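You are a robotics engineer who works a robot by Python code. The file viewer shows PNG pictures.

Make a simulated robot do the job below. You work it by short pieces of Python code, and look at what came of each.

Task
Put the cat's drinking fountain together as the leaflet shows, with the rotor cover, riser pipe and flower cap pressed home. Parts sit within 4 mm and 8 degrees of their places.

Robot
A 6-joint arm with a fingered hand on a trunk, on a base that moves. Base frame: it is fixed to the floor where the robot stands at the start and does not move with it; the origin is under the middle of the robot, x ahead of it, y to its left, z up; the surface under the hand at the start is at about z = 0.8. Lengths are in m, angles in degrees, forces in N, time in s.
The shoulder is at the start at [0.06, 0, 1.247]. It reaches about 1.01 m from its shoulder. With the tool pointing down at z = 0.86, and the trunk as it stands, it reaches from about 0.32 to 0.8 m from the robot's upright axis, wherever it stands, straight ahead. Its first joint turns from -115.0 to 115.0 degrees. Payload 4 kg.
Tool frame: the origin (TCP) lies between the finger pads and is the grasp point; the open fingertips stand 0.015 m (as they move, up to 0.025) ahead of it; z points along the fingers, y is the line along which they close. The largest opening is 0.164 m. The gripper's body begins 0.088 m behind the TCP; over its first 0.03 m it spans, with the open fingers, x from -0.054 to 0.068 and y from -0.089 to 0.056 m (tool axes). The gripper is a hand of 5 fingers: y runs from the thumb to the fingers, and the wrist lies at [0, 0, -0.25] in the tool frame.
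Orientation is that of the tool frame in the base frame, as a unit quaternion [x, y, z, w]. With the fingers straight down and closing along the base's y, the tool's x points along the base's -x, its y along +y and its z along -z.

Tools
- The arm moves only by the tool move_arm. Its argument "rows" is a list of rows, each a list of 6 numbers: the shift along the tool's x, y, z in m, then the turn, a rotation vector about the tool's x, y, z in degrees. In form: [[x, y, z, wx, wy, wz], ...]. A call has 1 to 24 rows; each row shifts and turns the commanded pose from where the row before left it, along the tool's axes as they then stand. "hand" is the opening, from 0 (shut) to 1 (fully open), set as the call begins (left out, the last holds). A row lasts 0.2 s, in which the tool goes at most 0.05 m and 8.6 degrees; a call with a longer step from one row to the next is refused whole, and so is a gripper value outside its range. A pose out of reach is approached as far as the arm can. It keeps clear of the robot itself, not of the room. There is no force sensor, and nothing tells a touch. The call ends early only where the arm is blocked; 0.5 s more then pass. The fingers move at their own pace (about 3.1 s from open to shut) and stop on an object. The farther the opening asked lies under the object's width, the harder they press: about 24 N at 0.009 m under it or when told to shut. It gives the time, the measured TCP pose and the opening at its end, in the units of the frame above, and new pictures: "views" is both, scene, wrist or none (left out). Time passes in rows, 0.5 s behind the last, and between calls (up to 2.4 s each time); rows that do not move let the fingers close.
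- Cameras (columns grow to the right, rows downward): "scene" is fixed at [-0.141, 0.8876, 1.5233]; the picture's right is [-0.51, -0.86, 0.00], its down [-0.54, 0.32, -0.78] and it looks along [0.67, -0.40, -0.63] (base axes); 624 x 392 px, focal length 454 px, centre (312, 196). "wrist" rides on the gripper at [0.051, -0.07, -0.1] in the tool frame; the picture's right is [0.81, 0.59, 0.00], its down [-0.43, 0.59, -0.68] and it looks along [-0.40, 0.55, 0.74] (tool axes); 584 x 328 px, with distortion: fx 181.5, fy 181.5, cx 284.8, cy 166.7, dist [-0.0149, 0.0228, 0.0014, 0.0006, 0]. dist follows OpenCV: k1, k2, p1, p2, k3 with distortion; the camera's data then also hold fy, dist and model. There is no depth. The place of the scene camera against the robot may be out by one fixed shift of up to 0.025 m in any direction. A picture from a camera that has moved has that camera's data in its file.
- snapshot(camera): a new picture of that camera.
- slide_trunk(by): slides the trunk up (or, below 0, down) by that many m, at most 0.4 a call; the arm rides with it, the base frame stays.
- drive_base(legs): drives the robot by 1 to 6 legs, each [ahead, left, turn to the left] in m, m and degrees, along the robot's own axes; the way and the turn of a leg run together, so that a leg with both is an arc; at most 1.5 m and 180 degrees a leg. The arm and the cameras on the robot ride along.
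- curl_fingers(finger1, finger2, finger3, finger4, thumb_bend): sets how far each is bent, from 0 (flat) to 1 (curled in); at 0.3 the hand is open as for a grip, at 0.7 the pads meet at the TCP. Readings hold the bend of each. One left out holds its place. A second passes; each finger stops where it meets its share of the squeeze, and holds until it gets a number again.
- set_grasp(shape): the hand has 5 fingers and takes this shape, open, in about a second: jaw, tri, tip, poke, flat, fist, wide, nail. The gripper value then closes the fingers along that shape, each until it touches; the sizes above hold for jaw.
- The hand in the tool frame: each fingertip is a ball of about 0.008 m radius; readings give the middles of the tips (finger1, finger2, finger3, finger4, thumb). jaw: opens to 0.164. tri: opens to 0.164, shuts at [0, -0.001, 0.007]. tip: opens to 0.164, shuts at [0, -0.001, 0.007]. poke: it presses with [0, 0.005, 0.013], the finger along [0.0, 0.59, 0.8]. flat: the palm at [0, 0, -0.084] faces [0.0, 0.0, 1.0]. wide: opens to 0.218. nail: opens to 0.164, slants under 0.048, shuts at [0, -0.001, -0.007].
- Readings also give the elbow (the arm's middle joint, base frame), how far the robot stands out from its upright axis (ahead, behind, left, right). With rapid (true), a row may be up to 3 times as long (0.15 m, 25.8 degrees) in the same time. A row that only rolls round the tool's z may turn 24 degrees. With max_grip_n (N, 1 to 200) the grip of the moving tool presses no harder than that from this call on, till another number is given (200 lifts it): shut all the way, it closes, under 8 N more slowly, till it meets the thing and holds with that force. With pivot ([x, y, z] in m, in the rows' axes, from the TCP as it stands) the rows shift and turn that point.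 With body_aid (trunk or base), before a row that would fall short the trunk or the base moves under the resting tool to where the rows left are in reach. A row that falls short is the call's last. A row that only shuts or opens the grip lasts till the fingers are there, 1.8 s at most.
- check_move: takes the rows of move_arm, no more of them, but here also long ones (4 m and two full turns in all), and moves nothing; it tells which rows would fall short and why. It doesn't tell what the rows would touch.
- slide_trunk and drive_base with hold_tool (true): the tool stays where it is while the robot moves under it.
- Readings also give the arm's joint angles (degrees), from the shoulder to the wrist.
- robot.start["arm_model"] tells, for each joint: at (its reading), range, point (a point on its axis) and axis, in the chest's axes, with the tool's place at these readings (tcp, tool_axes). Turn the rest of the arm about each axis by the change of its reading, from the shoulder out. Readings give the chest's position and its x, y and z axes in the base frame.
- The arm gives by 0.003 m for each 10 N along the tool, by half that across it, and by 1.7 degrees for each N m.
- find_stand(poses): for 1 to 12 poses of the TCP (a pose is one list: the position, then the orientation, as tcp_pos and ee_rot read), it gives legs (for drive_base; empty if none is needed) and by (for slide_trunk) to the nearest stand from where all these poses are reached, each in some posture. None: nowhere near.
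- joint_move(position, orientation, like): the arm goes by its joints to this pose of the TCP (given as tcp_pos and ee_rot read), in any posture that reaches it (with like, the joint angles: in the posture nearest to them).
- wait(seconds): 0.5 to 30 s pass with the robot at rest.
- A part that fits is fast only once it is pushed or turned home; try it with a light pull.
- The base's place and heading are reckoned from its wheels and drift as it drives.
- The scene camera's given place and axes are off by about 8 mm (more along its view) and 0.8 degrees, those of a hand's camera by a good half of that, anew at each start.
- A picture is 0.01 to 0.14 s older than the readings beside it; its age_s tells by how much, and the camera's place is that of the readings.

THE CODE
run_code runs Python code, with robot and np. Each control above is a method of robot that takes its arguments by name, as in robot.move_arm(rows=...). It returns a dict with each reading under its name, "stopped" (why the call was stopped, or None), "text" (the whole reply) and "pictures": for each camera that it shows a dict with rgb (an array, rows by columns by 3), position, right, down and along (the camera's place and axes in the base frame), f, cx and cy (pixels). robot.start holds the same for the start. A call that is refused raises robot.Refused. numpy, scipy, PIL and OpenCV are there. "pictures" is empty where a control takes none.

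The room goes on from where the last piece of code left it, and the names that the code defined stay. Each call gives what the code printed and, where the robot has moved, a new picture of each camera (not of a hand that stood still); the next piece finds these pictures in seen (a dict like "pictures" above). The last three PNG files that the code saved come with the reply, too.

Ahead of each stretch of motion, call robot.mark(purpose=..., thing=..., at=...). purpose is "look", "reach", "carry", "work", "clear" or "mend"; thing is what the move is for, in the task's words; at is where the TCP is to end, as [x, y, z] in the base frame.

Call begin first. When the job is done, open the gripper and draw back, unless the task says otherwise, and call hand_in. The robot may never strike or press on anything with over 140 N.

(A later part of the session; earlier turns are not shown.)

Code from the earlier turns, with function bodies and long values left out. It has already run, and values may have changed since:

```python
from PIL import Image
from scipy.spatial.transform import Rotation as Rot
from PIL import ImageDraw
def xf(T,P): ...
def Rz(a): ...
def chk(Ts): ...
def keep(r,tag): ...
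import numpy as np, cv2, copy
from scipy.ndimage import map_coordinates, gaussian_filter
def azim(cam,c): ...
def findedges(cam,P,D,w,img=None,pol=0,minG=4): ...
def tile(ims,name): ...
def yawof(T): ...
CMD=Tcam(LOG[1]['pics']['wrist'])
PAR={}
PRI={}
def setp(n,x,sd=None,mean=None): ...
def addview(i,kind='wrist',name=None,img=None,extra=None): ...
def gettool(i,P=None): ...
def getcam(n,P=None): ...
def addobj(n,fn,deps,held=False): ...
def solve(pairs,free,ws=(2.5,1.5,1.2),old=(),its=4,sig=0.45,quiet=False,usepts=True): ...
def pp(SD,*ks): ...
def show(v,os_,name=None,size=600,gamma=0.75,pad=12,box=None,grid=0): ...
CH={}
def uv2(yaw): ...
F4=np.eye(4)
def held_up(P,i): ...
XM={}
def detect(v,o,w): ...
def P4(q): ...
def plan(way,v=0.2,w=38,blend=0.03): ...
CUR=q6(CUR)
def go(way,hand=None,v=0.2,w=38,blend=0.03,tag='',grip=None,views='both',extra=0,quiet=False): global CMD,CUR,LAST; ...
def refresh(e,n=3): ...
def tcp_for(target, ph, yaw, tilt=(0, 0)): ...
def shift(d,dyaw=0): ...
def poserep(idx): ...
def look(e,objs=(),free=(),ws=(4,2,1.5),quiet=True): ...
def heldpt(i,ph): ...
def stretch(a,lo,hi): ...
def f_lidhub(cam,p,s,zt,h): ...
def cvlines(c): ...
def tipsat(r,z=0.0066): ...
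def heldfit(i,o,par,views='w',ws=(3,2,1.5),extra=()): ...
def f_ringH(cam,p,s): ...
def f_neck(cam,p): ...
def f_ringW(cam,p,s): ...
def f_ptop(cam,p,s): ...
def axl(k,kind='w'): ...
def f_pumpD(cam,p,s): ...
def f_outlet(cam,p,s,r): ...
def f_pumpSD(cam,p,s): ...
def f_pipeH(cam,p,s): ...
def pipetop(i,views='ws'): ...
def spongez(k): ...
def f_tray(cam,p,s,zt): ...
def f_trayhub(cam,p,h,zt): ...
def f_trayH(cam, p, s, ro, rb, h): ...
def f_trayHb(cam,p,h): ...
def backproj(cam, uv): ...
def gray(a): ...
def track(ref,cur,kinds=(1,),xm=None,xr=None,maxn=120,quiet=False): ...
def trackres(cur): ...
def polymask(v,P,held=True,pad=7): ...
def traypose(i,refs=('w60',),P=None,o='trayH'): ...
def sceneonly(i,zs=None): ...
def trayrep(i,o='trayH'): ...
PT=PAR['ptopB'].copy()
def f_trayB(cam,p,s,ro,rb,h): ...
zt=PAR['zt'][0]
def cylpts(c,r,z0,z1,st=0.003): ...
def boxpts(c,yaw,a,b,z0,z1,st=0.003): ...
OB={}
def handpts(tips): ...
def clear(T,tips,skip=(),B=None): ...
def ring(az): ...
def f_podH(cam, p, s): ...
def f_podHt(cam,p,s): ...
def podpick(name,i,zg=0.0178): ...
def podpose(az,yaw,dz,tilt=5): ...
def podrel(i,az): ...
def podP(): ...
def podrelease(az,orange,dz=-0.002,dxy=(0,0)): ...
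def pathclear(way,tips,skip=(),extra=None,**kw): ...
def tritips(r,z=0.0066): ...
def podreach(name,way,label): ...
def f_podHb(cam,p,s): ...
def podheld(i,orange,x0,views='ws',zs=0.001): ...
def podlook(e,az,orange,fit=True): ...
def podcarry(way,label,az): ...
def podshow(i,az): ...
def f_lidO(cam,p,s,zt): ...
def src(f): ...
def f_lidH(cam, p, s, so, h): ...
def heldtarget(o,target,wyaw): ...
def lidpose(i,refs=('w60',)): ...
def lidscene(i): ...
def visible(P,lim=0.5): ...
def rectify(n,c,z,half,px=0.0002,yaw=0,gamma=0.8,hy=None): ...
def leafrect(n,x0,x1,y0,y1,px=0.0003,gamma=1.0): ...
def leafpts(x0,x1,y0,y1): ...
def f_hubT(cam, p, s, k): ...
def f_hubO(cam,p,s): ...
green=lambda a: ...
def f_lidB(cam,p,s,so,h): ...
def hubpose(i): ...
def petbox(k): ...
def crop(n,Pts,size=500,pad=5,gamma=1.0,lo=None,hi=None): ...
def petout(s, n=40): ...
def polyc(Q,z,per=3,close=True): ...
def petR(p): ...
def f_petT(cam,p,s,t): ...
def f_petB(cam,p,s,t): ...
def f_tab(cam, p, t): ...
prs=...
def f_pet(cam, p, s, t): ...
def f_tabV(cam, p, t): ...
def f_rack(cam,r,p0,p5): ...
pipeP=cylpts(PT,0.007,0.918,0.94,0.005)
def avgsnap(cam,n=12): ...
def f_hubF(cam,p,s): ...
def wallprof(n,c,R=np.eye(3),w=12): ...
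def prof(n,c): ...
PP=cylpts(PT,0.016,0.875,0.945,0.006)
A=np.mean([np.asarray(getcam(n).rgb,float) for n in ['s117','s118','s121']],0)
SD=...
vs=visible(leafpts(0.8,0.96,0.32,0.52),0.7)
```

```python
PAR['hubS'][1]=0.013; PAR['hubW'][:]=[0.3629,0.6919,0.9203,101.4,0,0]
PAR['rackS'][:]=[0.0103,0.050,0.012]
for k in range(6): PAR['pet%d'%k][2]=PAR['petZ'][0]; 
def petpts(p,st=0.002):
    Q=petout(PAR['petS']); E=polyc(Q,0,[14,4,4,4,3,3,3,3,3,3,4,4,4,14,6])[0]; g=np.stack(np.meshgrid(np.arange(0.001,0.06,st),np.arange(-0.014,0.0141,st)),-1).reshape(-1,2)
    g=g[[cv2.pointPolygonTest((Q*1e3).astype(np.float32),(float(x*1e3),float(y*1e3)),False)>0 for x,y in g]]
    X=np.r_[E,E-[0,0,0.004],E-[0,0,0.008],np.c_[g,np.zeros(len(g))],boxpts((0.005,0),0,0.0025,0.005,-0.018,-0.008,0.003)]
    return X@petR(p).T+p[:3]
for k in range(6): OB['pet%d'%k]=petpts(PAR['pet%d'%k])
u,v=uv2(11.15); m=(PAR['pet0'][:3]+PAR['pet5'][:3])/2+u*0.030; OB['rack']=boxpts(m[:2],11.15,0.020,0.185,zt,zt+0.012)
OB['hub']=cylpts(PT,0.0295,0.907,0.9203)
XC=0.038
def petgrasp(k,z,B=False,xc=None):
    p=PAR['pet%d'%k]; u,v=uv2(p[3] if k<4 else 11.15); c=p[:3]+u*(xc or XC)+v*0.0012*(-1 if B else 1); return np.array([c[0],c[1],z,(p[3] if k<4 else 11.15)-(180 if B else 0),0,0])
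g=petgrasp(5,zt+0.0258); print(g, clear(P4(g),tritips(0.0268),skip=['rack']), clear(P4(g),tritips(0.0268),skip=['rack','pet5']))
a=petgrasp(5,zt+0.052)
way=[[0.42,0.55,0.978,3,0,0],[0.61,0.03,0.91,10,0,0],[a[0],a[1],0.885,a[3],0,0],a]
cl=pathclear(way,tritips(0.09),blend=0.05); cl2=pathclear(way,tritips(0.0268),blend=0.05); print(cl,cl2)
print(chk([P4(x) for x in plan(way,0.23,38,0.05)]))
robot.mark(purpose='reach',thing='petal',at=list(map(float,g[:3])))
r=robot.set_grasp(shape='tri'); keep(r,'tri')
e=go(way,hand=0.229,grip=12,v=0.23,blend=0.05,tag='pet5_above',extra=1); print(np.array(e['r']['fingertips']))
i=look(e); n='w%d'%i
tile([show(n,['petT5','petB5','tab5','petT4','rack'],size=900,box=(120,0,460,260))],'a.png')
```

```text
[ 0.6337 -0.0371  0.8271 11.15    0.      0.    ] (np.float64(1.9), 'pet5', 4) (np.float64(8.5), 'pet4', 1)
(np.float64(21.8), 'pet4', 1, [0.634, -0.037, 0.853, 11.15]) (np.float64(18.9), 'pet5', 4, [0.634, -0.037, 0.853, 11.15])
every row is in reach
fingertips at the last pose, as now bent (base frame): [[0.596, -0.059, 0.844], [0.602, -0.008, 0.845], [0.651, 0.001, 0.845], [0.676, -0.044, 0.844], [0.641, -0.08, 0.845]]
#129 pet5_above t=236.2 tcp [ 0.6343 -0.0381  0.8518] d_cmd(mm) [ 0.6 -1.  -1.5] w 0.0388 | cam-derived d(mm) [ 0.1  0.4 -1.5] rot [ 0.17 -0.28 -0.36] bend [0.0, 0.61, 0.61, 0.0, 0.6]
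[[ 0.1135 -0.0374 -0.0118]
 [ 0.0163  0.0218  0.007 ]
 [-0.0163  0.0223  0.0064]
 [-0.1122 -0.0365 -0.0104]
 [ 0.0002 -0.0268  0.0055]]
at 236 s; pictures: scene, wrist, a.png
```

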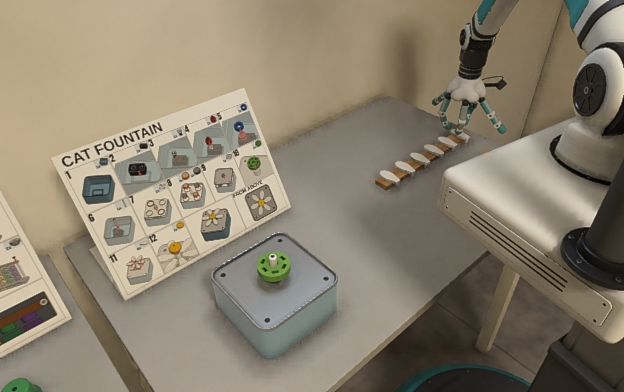

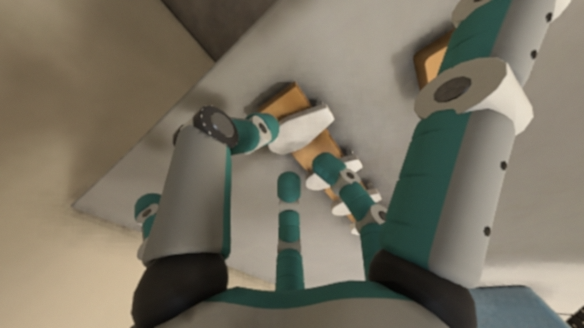

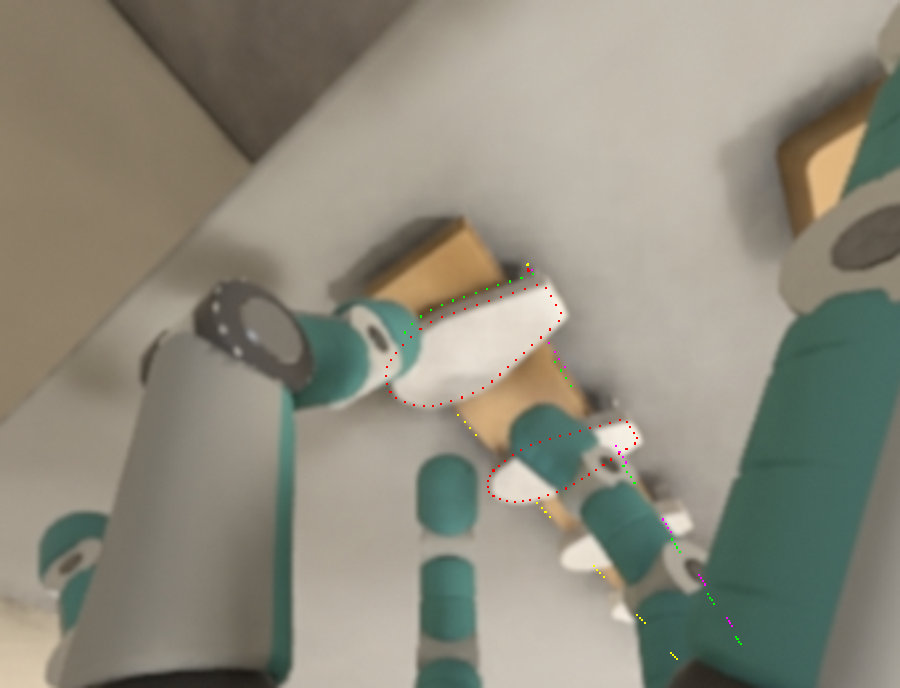

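```python
PET=['pet%d'%k for k in range(6)]
def petlook(i,k,others=(),shape=False):
    n='w%d'%i; PRI[PET[k]]=(PAR[PET[k]].copy(),np.array([0.002,0.002,1e-8,2,1e-8,1e-8]))
    prs=[(n,'petT%d'%k)]
    SD=solve(prs,[PET[k]],ws=(4,2.5),quiet=True)
    for o in others:
        PRI[PET[o]]=(PAR[PET[o]].copy(),np.array([0.002,0.002,1e-8,1,1e-8,1e-8])); solve([(n,'petT%d'%o)],[PET[o]],ws=(3,2),quiet=True)
    prs+=[(n,'petB%d'%k)]+[(n,'petT%d'%o) for o in others]
    SD=solve(prs,[PET[k],'p%d'%i]+[PET[o] for o in others],ws=(2,1.5)); pp(SD,PET[k],'p%d'%i)
    p=PAR[PET[k]]; T=gettool(i); print(' tool in petal frame',((T[:3,3]-p[:3])@Rz(p[3])*1e3).round(1),'yaw',round(yawof(T)-p[3],2))
petlook(i,5,(4,3))
tile([show(n,['petT5','petB5','tab5'],size=800,pad=12,gamma=0.7),crop(n,boxpts(PAR['pet5'][:2],11,0.014,0.012,zt,zt+0.02,0.01),600,gamma=0.6)],'a.png')
```

```text
w129/petT5:35,0.18 w129/petB5:9,0.09 w129/petT4:23,0.09 w129/petT3:17,0.07
  pet5 [ 0.5956 -0.0452  0.8213 10.8275  0.      0.    ] sd(e-3) [  0.6   0.6   0.  381.3   0.    0. ]
  p129 [-0.0003 -0.0002  0.0005  0.0003  0.      0.0002] sd(e-3) [0.5 0.5 0.3 1.9 1.9 2. ]
 tool in petal frame [39.5  0.3 30.6] yaw -0.05
at 236 s; pictures: a.png
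```

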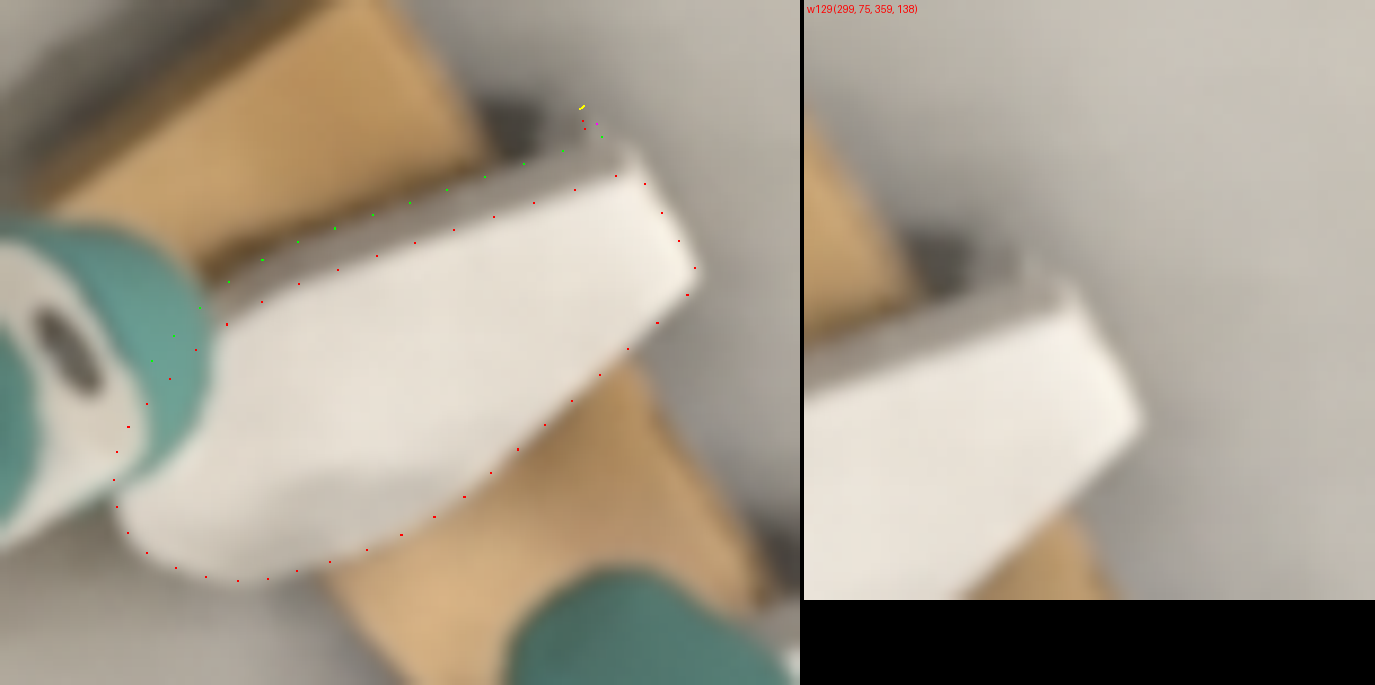

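```python
def petdown(i,k,B=False,xc=None,z=0.0058,fz=0.5):
    p=PAR[PET[k]]; T=gettool(i); tg=p[:3]+Rz(p[3])@[xc or XC,-0.0012 if B else 0.0012,z]; d=tg-T[:3,3]; d[2]+=fz*(T[2,3]-CUR[2]+0.0003); print('d',(d*1e3).round(1))
    e=go([shift(d*[1,1,0.35]),shift(d)],v=0.06,blend=0.003,tag='pet_down',extra=1); e['contact']=True
    j=look(e); n='w%d'%j; PRI['p%d'%j]=(np.zeros(6),np.array([0.001]*3+[0.002]*3))
    SD=solve([(n,'petT%d'%k),(n,'petB%d'%k)],['p%d'%j],ws=(3,2,1.5)); T=gettool(j); print(' tool in petal frame',((T[:3,3]-p[:3])@Rz(p[3])*1e3).round(1))
    tp=xf(T,np.array(e['r']['fingertips'])); print(((tp-p[:3])@Rz(p[3])*1e3).round(1)); return j
i=petdown(i,5); n='w%d'%i
tile([show(n,['petT5','petB5','tab5'],size=800,pad=30,gamma=0.7),show('s%d'%i,['petT5'],size=600,pad=15)],'a.png')
```

```text
d [ -1.6   0.6 -25.3]
#130 pet_down t=237.3 tcp [ 0.6331 -0.0373  0.8295] d_cmd(mm) [ 1.  -0.8  1.5] w 0.0393 | cam-derived d(mm) [ 1.1 -0.4  2.1] rot [ 0.03 -0.4  -0.45] bend [0.0, 0.61, 0.61, 0.0, 0.6]
w130/petT5:34,0.18 w130/petB5:8,0.12
 tool in petal frame [37.6  1.   8.4]
[[-76.  -36.1  19.4]
 [ 21.6  22.5   1.6]
 [ 54.   22.3   2.1]
 [149.7 -35.8  19.5]
 [ 37.4 -25.8   2.9]]
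at 237 s; pictures: scene, wrist, a.png
```

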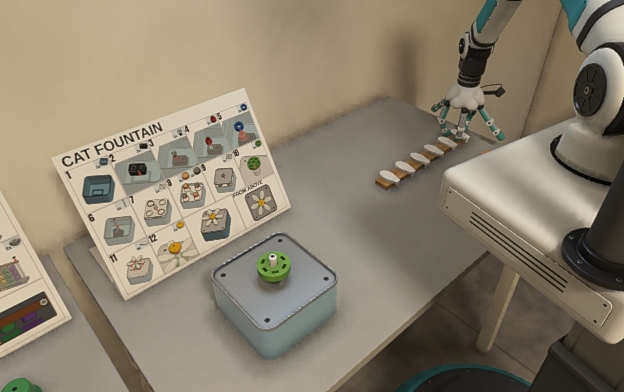

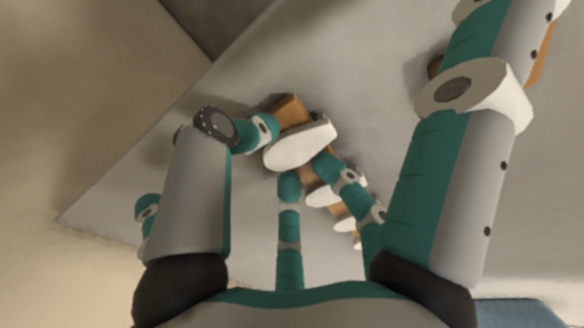

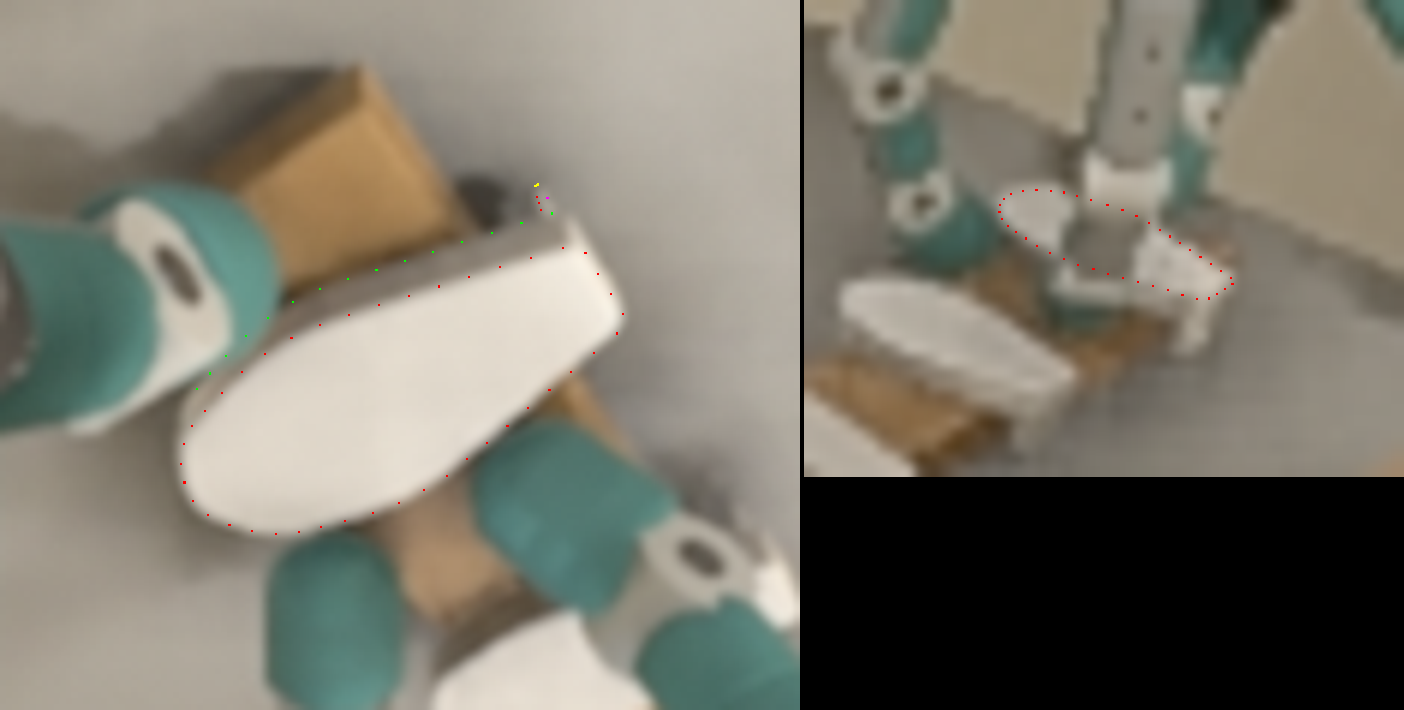

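```python
def petcheck(e,k):
    p=PAR[PET[k]]; j=look(e); n='w%d'%j; PRI['p%d'%j]=(np.zeros(6),np.array([0.001]*3+[0.002]*3))
    SD=solve([(n,'petT%d'%k),(n,'petB%d'%k)],['p%d'%j],ws=(3,2,1.5)); T=gettool(j); print(' tool in petal frame',((T[:3,3]-p[:3])@Rz(p[3])*1e3).round(1))
    tp=xf(T,np.array(e['r']['fingertips'])); print(((tp-p[:3])@Rz(p[3])*1e3).round(1)[[1,2,4]].tolist()); return j
e=go([shift([0,0,-0.0025])],v=0.02,tag='pet_down2',extra=1); e['contact']=True
i=petcheck(e,5); n='w%d'%i
tile([show(n,['petT5','petB5','tab5'],size=800,pad=30,gamma=0.7),show('s%d'%i,['petT5'],size=600,pad=15)],'a.png')
```

```text
#131 pet_down2 t=238.0 tcp [ 0.6333 -0.0376  0.8299] d_cmd(mm) [ 1.2 -1.1  4.4] w 0.0366 | cam-derived d(mm) [ 1.5 -0.4  5.9] rot [ 0.06 -0.1  -0.07] bend [0.0, 0.61, 0.61, 0.0, 0.61]
w131/petT5:36,0.20 w131/petB5:8,0.16
 tool in petal frame [37.8  0.6  8.8]
[[22.1, 22.3, 1.8], [54.1, 22.2, 2.3], [37.7, -25.7, 1.4]]
at 238 s; pictures: scene, wrist, a.png
```

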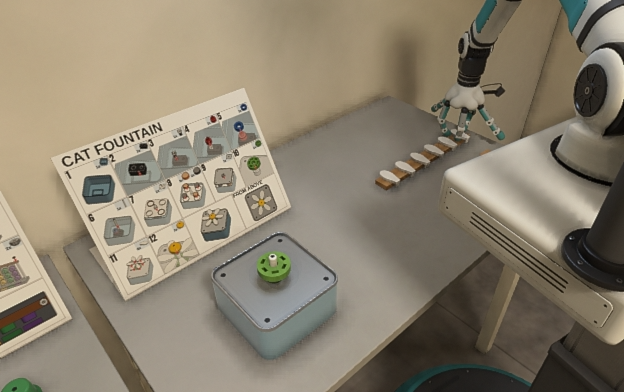

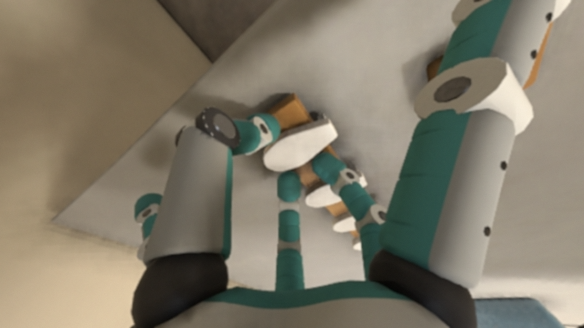

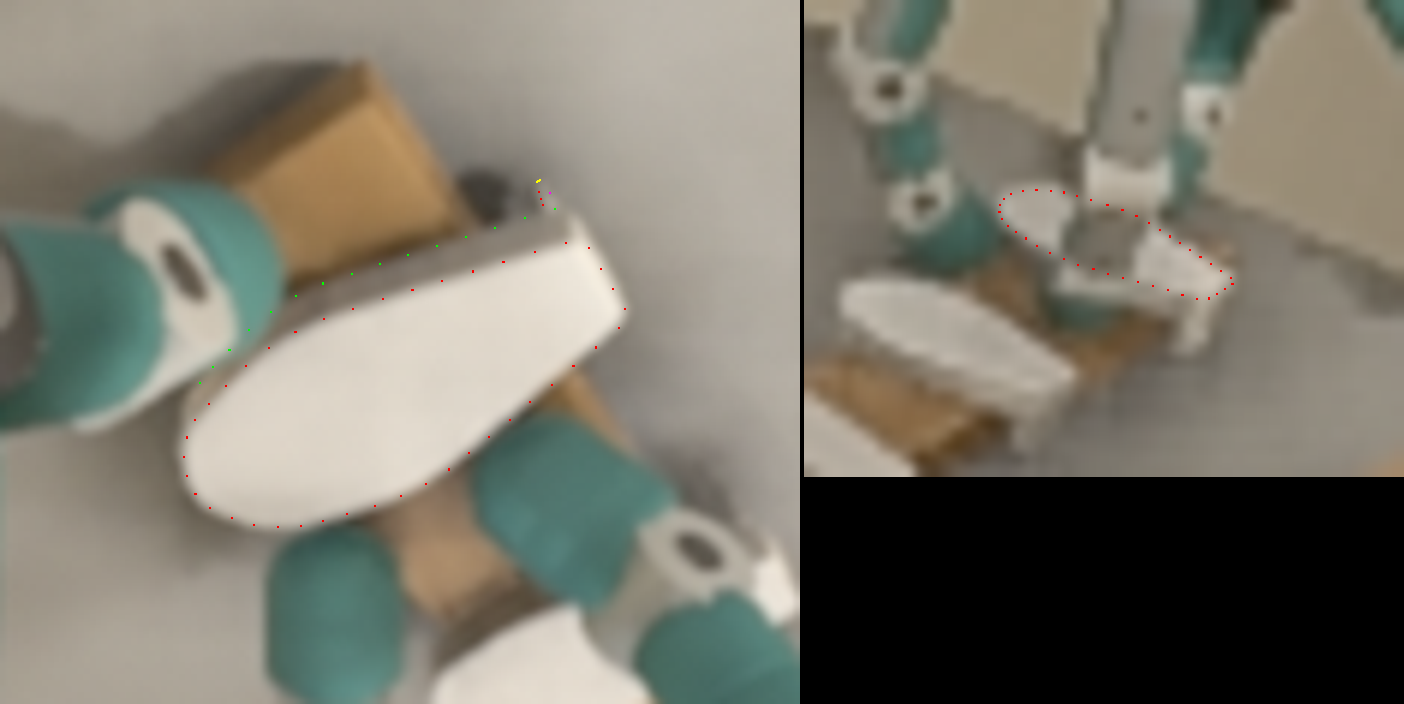

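```python
e=go([shift([0,0,0.0035])],v=0.03,tag='pet_ease',views='none'); e['contact']=True
e=go([],hand=0,grip=6,tag='pet_grip',extra=1); e['contact']=True; print(np.array(e['r']['fingertips']))
def f_petH(cam,p,s,t): return f_pet(cam,p,s,t)
addobj('petHT',f_petT,['petH','petS','petT'],held_up); addobj('petHB',f_petB,['petH','petS','petT'],held_up); addobj('tabH',f_tabV,['petH','petT'],held_up)
CH['petHT']=CH['petT0']; CH['petHB']=CH['petB0']; CH['tabH']=CH['tab0']
def petheld(i,x0=None,sd=(0.003,0.003,0.002,4,3,3),views='w',ws=(3,2,1.5),quiet=False):
    setp('petH',PAR['petH'] if x0 is None else x0,sd)
    SD=solve([(k+str(i),'petHT') for k in views],['petH'],ws=ws,quiet=quiet); p=PAR['petH']
    print(' petH',(p[:3]*1e3).round(1),p[3:].round(1),'grip point',((p[:3]+petR(p)@[XC,0,0])*1e3).round(1),'sd',(SD['petH'][:3]*1e3).round(1),SD['petH'][3:].round(1))
i=look(e); petheld(i,[-0.0378,-0.0006,-0.0086,0,0,0])
robot.mark(purpose='carry',thing='petal',at=[0.322,0.657,0.937])
e=go([shift([0,0,0.007])],v=0.03,tag='pet_lift',extra=1); print(np.array(e['r']['fingertips']))
j=look(e); petheld(j)
tile([show('w%d'%k,['petHT','petHB','tabH'],size=700,pad=25,gamma=0.7) for k in (i,j)],'a.png'); i=j
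```

```text
#132 pet_ease t=238.4 tcp [ 0.6332 -0.0372  0.83  ] d_cmd(mm) [ 1.1 -0.7  1. ] w 0.0361 bend [0.0, 0.61, 0.61, 0.0, 0.61]
#133 pet_grip t=239.3 tcp [ 0.633  -0.0372  0.8299] d_cmd(mm) [ 0.9 -0.7  0.9] w 0.0288 | cam-derived d(mm) [0.7 0.2 1.6] rot [-0.2  -0.11 -0.01] bend [0.0, 0.63, 0.63, 0.0, 0.63]
[[ 0.1135 -0.0374 -0.0118]
 [ 0.0131  0.0184  0.0072]
 [-0.0133  0.0179  0.0061]
 [-0.1122 -0.0365 -0.0104]
 [ 0.0005 -0.0219  0.0072]]
w133/petHT:29,0.10
 petH [-37.9  -0.5  -9.2] [-0.4 -2.1 -1.1] grip point [ 0.1 -0.7 -8.5] sd [0.2 0.9 1.3] [0.9 0.9 1.1]
#134 pet_lift t=240.2 tcp [ 0.6315 -0.0366  0.8334] d_cmd(mm) [-0.6 -0.1 -2.6] w 0.0275 | cam-derived d(mm) [ 1.1  0.8 -1.4] rot [ 0.09  0.1  -0.02] bend [0.2, 0.63, 0.63, 0.21, 0.64]
[[ 0.0967 -0.0307  0.0005]
 [ 0.0128  0.0189  0.0073]
 [-0.0133  0.0179  0.0061]
 [-0.0959 -0.031   0.0022]
 [ 0.     -0.0212  0.0066]]
w134/petHT:27,0.09
 petH [-37.7   0.1  -9.9] [-0.6 -1.9 -1.9] grip point [ 0.2 -0.2 -8.6] sd [0.2 0.9 1.2] [1.  0.9 1.1]
at 240 s; pictures: scene, wrist, a.png
```

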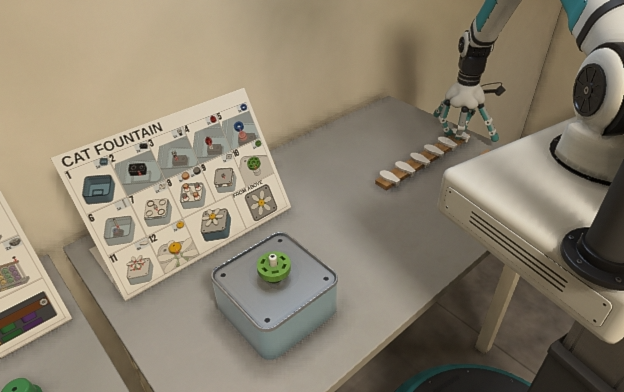

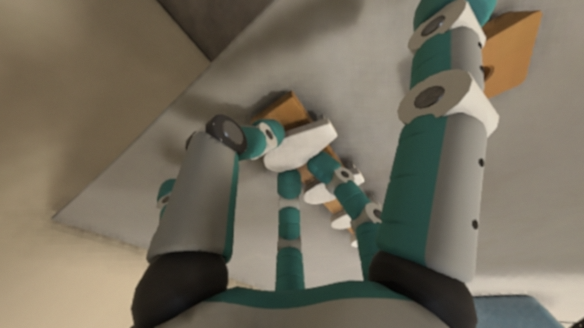

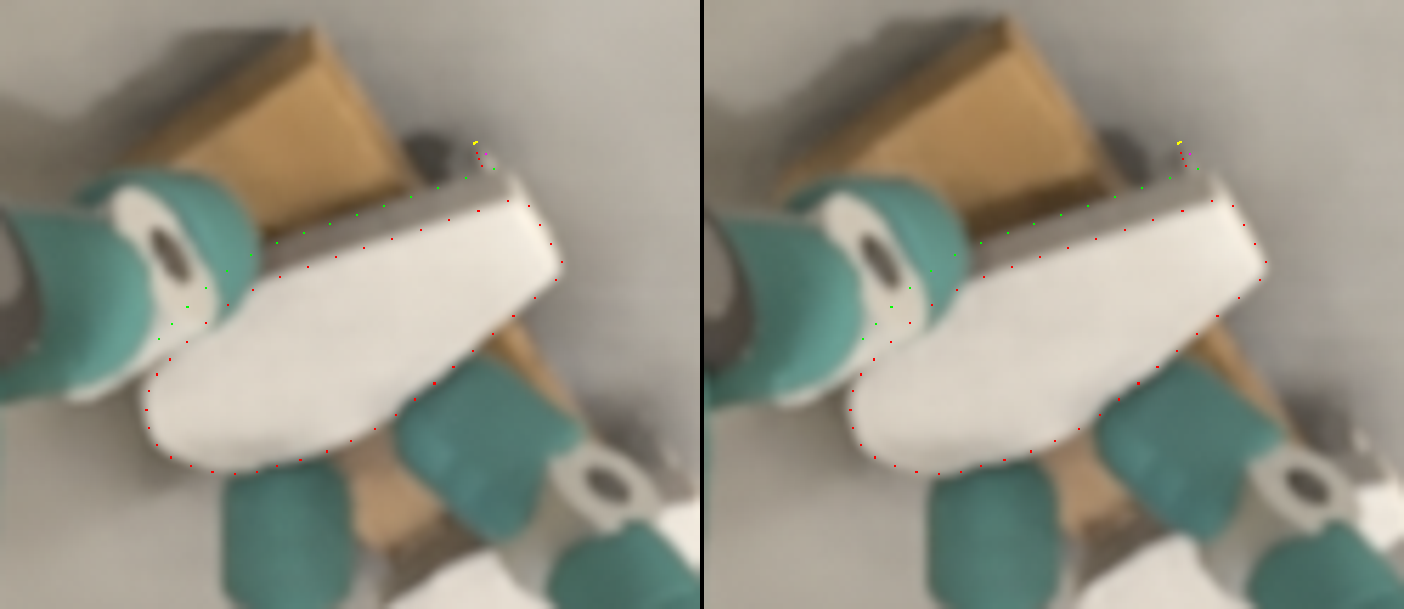

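```python
r=robot.curl_fingers(finger1=0.0,finger4=0.0); LAST=r; e=keep(r,'spread'); print(r['time'],r['bend'],r['width']); print(np.array(r['fingertips']))
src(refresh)
e['pics']={c:robot.snapshot(camera=c)['pictures'][c] for c in('wrist','scene')}; e['cmd']=CMD.copy()
j=look(e); petheld(j)
tile([show('w%d'%k,['petHT','petHB','tabH'],size=700,pad=25,gamma=0.7) for k in (i,j)],'a.png'); i=j
```

```text
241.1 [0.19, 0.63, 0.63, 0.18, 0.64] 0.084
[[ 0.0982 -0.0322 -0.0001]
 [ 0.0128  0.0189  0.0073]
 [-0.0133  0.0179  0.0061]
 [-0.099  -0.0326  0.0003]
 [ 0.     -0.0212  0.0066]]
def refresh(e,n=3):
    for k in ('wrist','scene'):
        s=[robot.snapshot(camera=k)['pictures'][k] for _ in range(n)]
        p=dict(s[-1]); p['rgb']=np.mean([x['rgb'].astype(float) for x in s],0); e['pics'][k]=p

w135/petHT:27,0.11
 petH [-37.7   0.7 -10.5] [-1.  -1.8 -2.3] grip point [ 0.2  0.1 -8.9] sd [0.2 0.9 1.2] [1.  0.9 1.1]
at 241 s; pictures: scene, wrist, a.png
```

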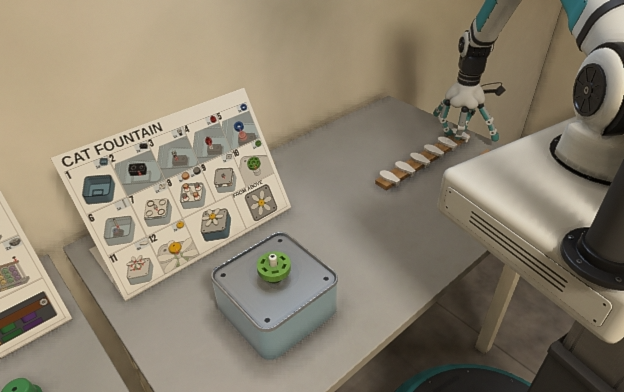

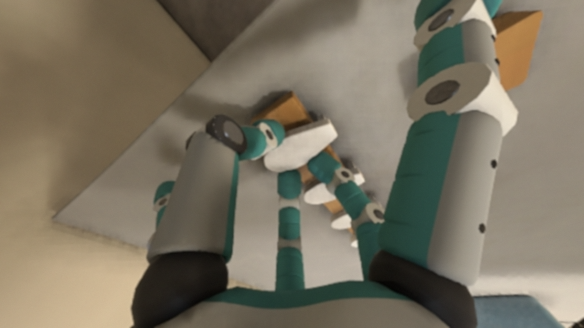

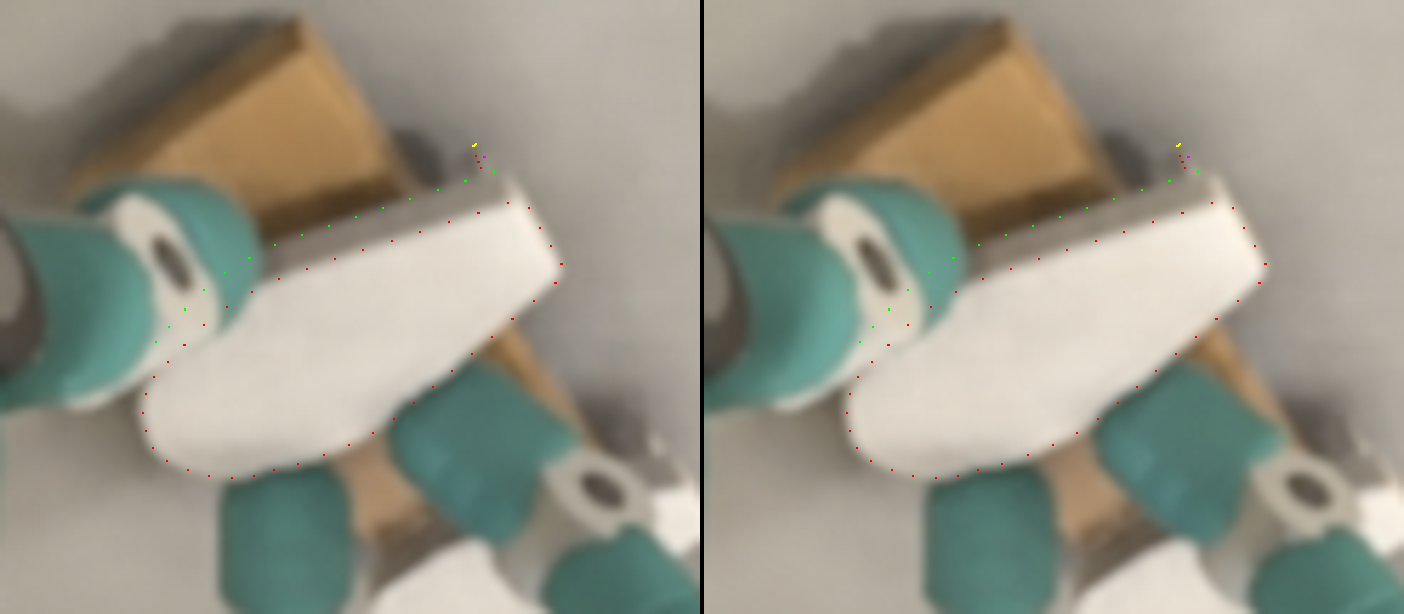

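```python
for j in (129,130,131): PRI['p%d'%j]=(np.zeros(6),np.array([0.0007]*3+[0.002]*3))
setp('petS',PAR['petS'],0.001)
cl=[('w%d'%j,'petT5') for j in (129,130,131)]
SD=solve(cl+prs+[('w129','petT4'),('w129','petT3')],PET+['petS','p129','p130','p131','p76','p73','p90'],ws=(1.5,1.2),quiet=True); pp(SD,'petS','pet5','p129','p130','p131')
print((gettool(131)[:3,3]-PAR['pet5'][:3])@Rz(PAR['pet5'][3])*1e3)
# the tab's side face, rectified in the petal's frame
def tabside(n,p,T=None,y=-0.005,gamma=0.7,lo=40,hi=200):
    cam=getcam(n); X,Z=np.meshgrid(np.arange(-0.008,0.018,0.00005),np.arange(0.002,-0.024,-0.00005)); Pp=np.c_[X.ravel(),np.full(X.size,y),Z.ravel()]@petR(p).T+p[:3]
    if T is not None: Pp=xf(T,Pp)
    uv=cam.proj(Pp).astype(np.float32); im=cv2.remap(np.asarray(cam.rgb,np.float32),uv[:,0].reshape(X.shape),uv[:,1].reshape(X.shape),cv2.INTER_CUBIC)
    im=Image.fromarray(stretch(im,lo,hi).astype(np.uint8)); d=ImageDraw.Draw(im)
    for x in range(-6,18,2):
        for z in range(0,-24,-2): a,b=(x+8)*20,(2-z)*20; d.ellipse([a-1,b-1,a+1,b+1],fill=(255,0,0) if (x==0 or z in(0,-8,-18)) else (255,255,0))
    return im
p=PAR['pet5']
tile([tabside('w129',p),tabside('w131',p),tabside('s131',p,y=0.005)],'a.png')
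tile([tabside('w61',PAR['pet0'],y=0.005),tabside('w5',PAR['pet2'],y=-0.005),tabside('s0',PAR['pet0'],y=0.005)],'b.png')
```

```text
petS [0.0602 0.0063 0.0129 0.0147 0.0147 0.0128 0.011  0.0064] sd(e-3) [0.1 0.1 0.1 0.1 0.1 0.1 0.1 0.2]
  pet5 [ 0.5966 -0.0457  0.8213 11.0263  0.      0.    ] sd(e-3) [  0.3   0.3   0.  219.6   0.    0. ]
  p129 [-0.0014 -0.0009  0.0006  0.0007 -0.0006  0.0024] sd(e-3) [0.2 0.3 0.3 1.7 1.9 1.7]
  p130 [-0.0005 -0.0007 -0.0004 -0.0004  0.0001  0.    ] sd(e-3) [0.3 0.3 0.3 2.  2.  1.9]
  p131 [-0.     -0.0008  0.0004 -0.0003  0.0004  0.0002] sd(e-3) [0.3 0.3 0.3 2.  2.  1.9]
[37.8377  0.4396  8.9314]
at 241 s; pictures: a.png, b.png
```

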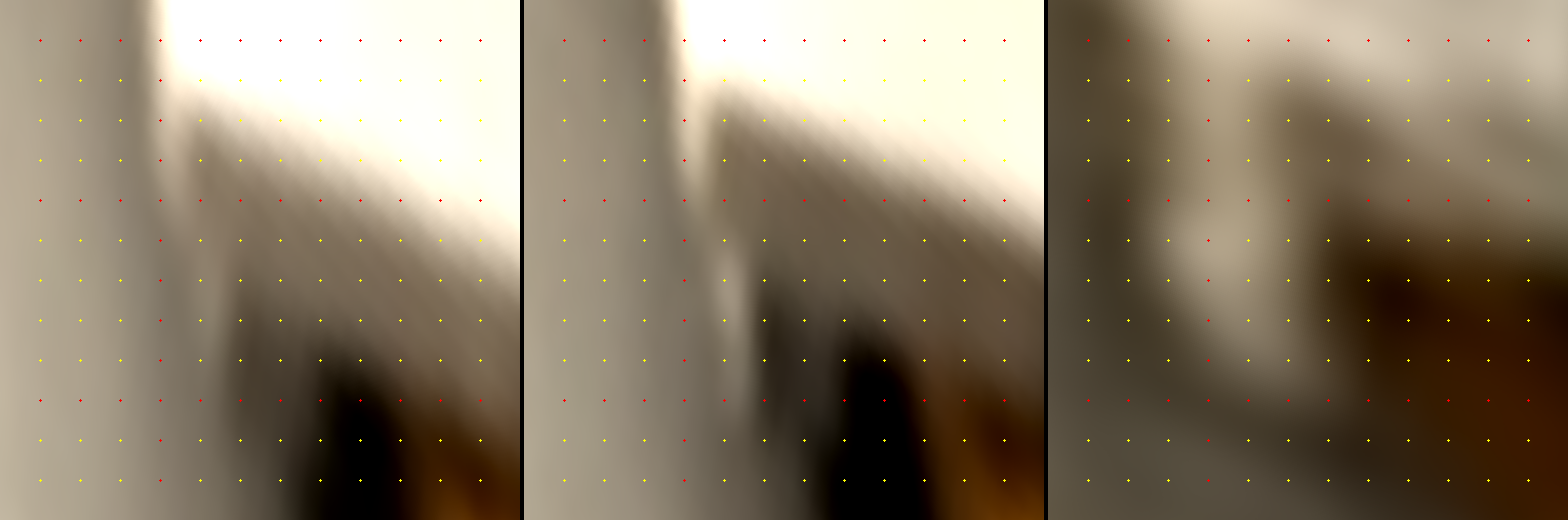

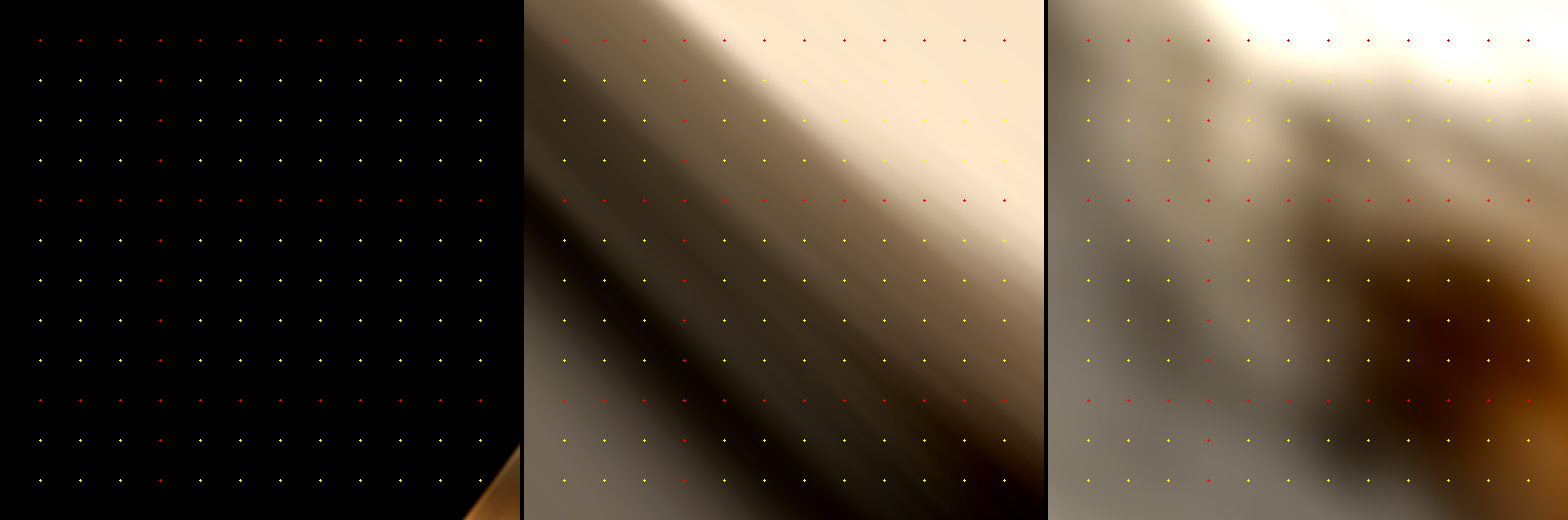

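```python
PAR['petT'][:]=[0.0076,0.0031,0.0077,0.005,0.011]; TAB=np.array([0.0054,0,-0.0186])
PH0=np.array([-0.0378,-0.0004,-0.0089,0,0,0]); SDH=(0.003,0.003,0.0004,4,0.7,0.7)
petheld(i,PH0,SDH)
def slotpos(az):
    h=PAR['hubW']; a=h[3]+60*np.round((az-h[3])/60); R=Rot.from_rotvec([h[4],h[5],0],degrees=True).as_matrix()
    return h[:3]+R@uv2(a)[0]*PAR['slotS'][0],a
def pettarget(az,dz,lo=-200,hi=140):
    s,a=slotpos(az); p=PAR['petH']; yaw=a-p[3]
    while yaw>hi: yaw-=360
    while yaw<lo: yaw+=360
    tl=-(Rz(yaw)@[p[4],p[5],0])[:2]
    return tcp_for(s+[0,0,dz],p[:3]+petR(p)@TAB,yaw,tuple(tl))
def petextra(): return np.array([[*xf(F4,x),0.0,7] for x in petpts(PAR['petH'],0.005)])
q=pettarget(221,0.0045); print(q)
def petway(q,via):
    c=CUR.copy(); y=lambda f:c[3]+(q[3]-c[3])*f
    return [[c[0],c[1],0.872,c[3],0,0],[*via,0.91,y(0.5),0,0],[q[0]+0.035,q[1]-0.09,0.975,y(0.9),q[4],q[5]],[q[0],q[1],0.972,*q[3:]],q]
way=petway(q,(0.50,0.33)); tp=np.array(LAST['fingertips']); OB.pop('pet5')
Q=plan(way,0.2,40,0.025); B=np.r_[handpts(tp),petextra()]; print([clear(P4(x),None,(),B)[:2] for x in Q])
print(chk([P4(x) for x in Q[:24]]))
```

```text
w135/petHT:28,0.10
 petH [-37.8  -0.4  -8.9] [ 0.6 -0.4 -0.4] grip point [ 0.2 -0.  -8.7] sd [0.2 0.3 0.4] [0.5 0.5 0.4]
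[   0.3236    0.6573    0.9521 -139.1901   -0.0372   -0.5249]
[(np.float64(15.7), 'rack'), (np.float64(31.0), 'pet4'), (np.float64(30.9), 'pet4'), (np.float64(34.9), 'pet3'), (np.float64(43.1), 'pet2'), (np.float64(45.5), 'pet2'), (np.float64(48.4), 'pet1'), (np.float64(56.2), 'pet0'), (np.float64(58.1), 'pet0'), (np.float64(67.1), 'pet0'), (np.float64(80.7), 'pet0'), (np.float64(95.8), 'pet0'), (np.float64(118.9), 'pet0'), (np.float64(106.4), 'lid'), (np.float64(79.0), 'lid'), (np.float64(61.7), 'lid'), (np.float64(59.5), 'lid'), (np.float64(49.0), 'hub'), (np.float64(37.3), 'pipe'), (np.float64(28.9), 'pipe'), (np.float64(24.3), 'pipe'), (np.float64(10.5), 'pipe'), (np.float64(5.1), 'hub')]
every row is in reach
fingertips at the last pose, as now bent (base frame): [[0.378, 0.745, 0.951], [0.347, 0.651, 0.944], [0.326, 0.635, 0.945], [0.229, 0.616, 0.95], [0.311, 0.673, 0.943]]
at 241 s; pictures: scene, wrist
```

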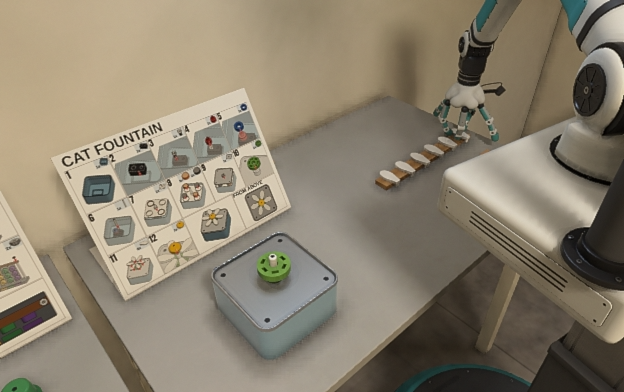

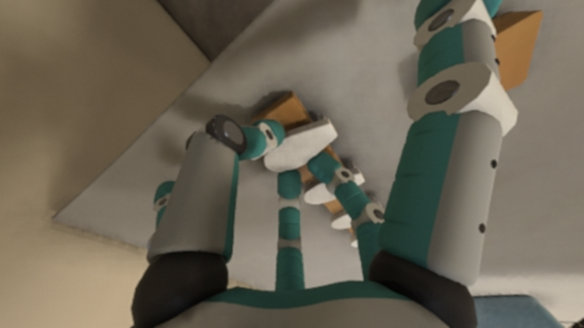

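```python
q=pettarget(221,0.0065); way=petway(q,(0.50,0.33))
e=go(way,v=0.2,w=40,blend=0.025,tag='pet_over',extra=1); print(np.array(e['r']['fingertips']))
i=look(e); n='w%d'%i
petheld(i,PH0,(0.003,0.003,0.001,4,1.5,1.5))
tile([show(n,['petHT','hubT','hubF','tabH'],size=800,pad=15,gamma=0.8),show('s%d'%i,['petHT','hubT','tabH'],size=700,pad=10)],'a.png')
```

```text
#136 pet_over t=246.9 tcp [0.3254 0.6588 0.9541] d_cmd(mm) [1.8 1.5 0. ] w 0.0856 | cam-derived d(mm) [1.4 1.2 2.5] rot [ 0.03  0.23 -0.12] bend [0.18, 0.63, 0.63, 0.18, 0.64]
[[ 0.1001 -0.0314 -0.0003]
 [ 0.0128  0.0189  0.0073]
 [-0.0133  0.0179  0.0061]
 [-0.1008 -0.033  -0.0017]
 [ 0.     -0.0212  0.0066]]
w136/petHT:28,0.23
 petH [-37.9  -0.4  -8.9] [ 0.3 -1.8 -0.6] grip point [ 0.1 -0.2 -8.5] sd [0.2 0.6 0.8] [0.7 0.9 0.7]
at 247 s; pictures: scene, wrist, a.png
```

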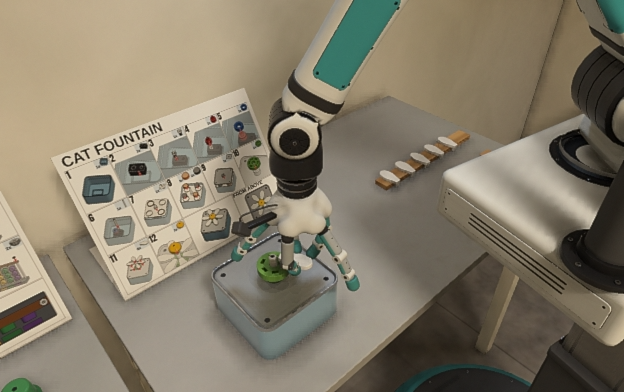

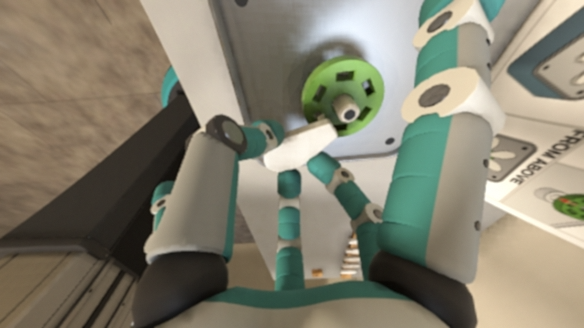

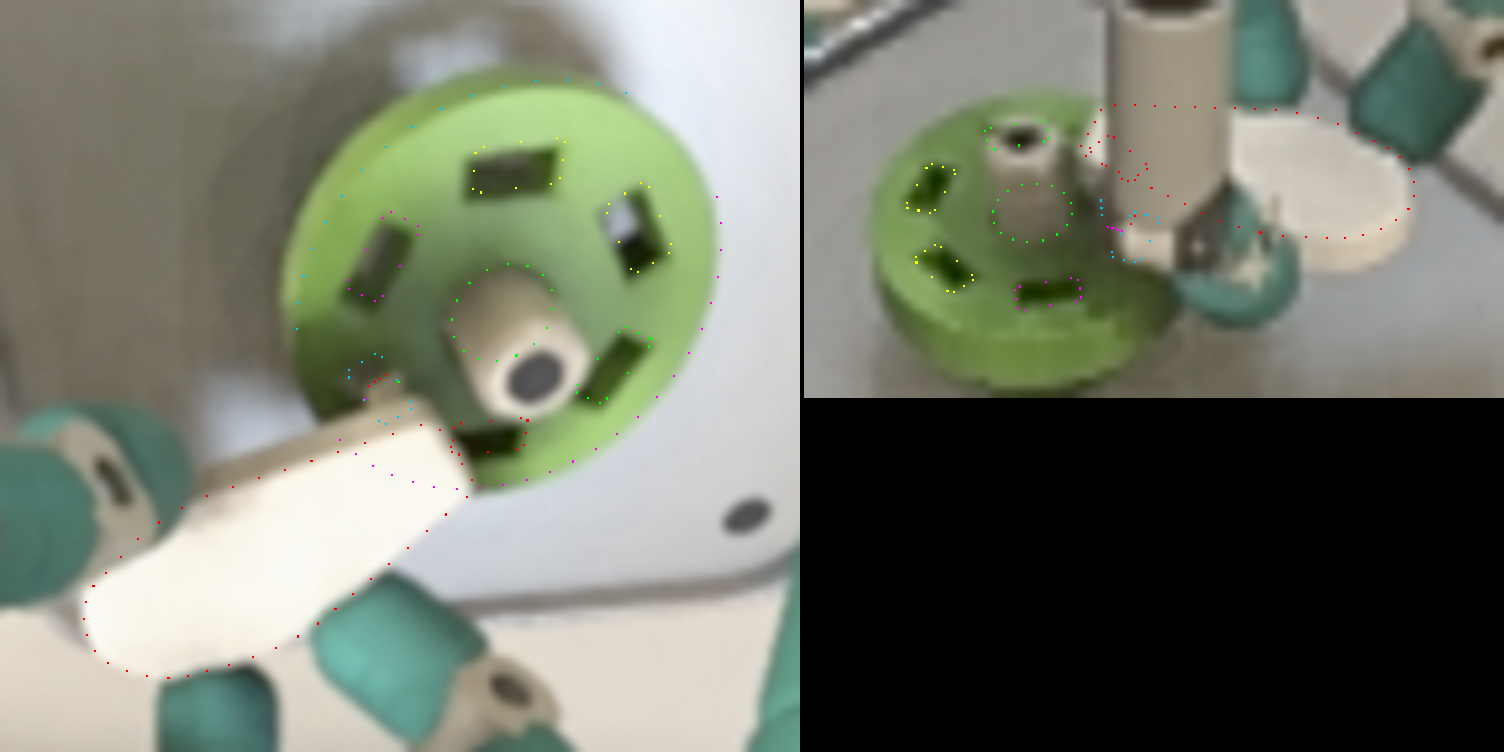

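```python
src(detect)
import re
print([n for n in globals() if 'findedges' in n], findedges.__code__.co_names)
PLACED=[]
def petmask(n,p,held,pad=3):
    X=petpts(p,0.02); return polymask(n,X[:-len(boxpts((0.005,0),0,0.0025,0.005,-0.018,-0.008,0.003))],held,pad)|polymask(n,boxpts((0.0054,0),0,0.0025,0.005,-0.0186 if held else -0.008,-0.007,0.003)@petR(p).T+p[:3],held,pad)
def petrel(i,az):
    T=gettool(i)@F4; p=PAR['petH']; R=T[:3,:3]@petR(p); s,a=slotpos(az); tab=xf(T,p[:3]+petR(p)@TAB); d=(tab-s)@Rz(a)
    Rl=Rz(a).T@R; dy=np.degrees(np.arctan2(Rl[1,0],Rl[0,0]))
    print(' tab bottom minus slot (out, ccw, up)',(d*1e3).round(2),'yaw',round(dy,1),'pitch up',round(np.degrees(Rl[2,0]),1),'roll',round(np.degrees(Rl[2,1]),1)); return d,dy
def petalign(i,az,x0=None,freehub=False,sdz=0.0004,sdt=0.7):
    n='w%d'%i; s='s%d'%i; x0=PH0 if x0 is None else x0
    PRI['p%d'%i]=(np.zeros(6),np.array([0.001]*3+[0.002]*3))
    for it,ws in enumerate([(3.5,2.5),(1.5,1.2)]):
        for v_ in (n,s):
            XM.pop(v_,None)
        PRI['petH']=(np.array(x0),np.array([0.003,0.003,sdz,4,sdt,sdt]))
        solve([(n,'petHT')],['petH'],ws=(2,1.5),quiet=True)
        if it: detect(s,'petHT',1.5)
        for v_ in (n,s):
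            m=polymask(v_,pipeP,False,pad=3)|petmask(v_,PAR['petH'],True,5)
            for p in PLACED: m|=petmask(v_,p,False,5)
            XM[v_]=m
        prs_=[(n,'hubT'),(n,'hubF'),(n,'lidB')]+([(s,'hubT'),(s,'hubF')] if freehub else [])
        free=['p%d'%i,'petH']+(['hubW'] if freehub else [])
        if freehub and it==0: PRI['hubW']=(PAR['hubW'].copy(),np.array([0.0004,0.0004,0.0002,2,0.7,0.7]))
        XM_=XM.pop(n); detect(n,'ptopB',ws[0]); XM[n]=XM_
        SD=solve(prs_,free,ws=ws,old=[(n,'petHT'),(n,'ptopB')]+([(s,'petHT')] if it else []),quiet=it==0)
    p=PAR['petH']; print(' petH',(p[:3]*1e3).round(1),p[3:].round(1),'hub',((PAR['hubW'][:3]-[*PT[:2],zt])*1e3).round(1),PAR['hubW'][3:].round(1)); poserep([i])
    return petrel(i,az)
def petshow(i,name='a.png'):
    tile([show('w%d'%i,['petHT','hubT','hubF','tabH','ptopB'],size=800,pad=10,gamma=0.8),show('s%d'%i,['petHT','hubT','tabH'],size=700,pad=10)],name)
d,dy=petalign(i,221); petshow(i)
```

```text
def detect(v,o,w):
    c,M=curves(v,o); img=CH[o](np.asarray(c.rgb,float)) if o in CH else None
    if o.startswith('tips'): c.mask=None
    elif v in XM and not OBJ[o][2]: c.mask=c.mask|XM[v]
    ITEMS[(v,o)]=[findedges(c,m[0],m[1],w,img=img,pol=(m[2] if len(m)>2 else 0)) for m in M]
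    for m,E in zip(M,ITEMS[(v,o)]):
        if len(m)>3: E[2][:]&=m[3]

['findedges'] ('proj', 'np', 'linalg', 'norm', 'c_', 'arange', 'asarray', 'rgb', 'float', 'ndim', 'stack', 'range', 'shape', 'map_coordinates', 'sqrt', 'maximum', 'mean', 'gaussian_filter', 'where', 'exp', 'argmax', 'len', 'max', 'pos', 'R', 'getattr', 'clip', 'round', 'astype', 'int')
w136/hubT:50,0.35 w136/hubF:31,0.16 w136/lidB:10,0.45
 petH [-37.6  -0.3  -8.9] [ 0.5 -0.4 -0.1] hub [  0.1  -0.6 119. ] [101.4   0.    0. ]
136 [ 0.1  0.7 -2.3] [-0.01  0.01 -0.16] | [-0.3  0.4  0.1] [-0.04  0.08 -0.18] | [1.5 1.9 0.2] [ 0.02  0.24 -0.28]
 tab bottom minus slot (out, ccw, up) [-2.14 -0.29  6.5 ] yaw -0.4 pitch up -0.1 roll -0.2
at 247 s; pictures: a.png
```

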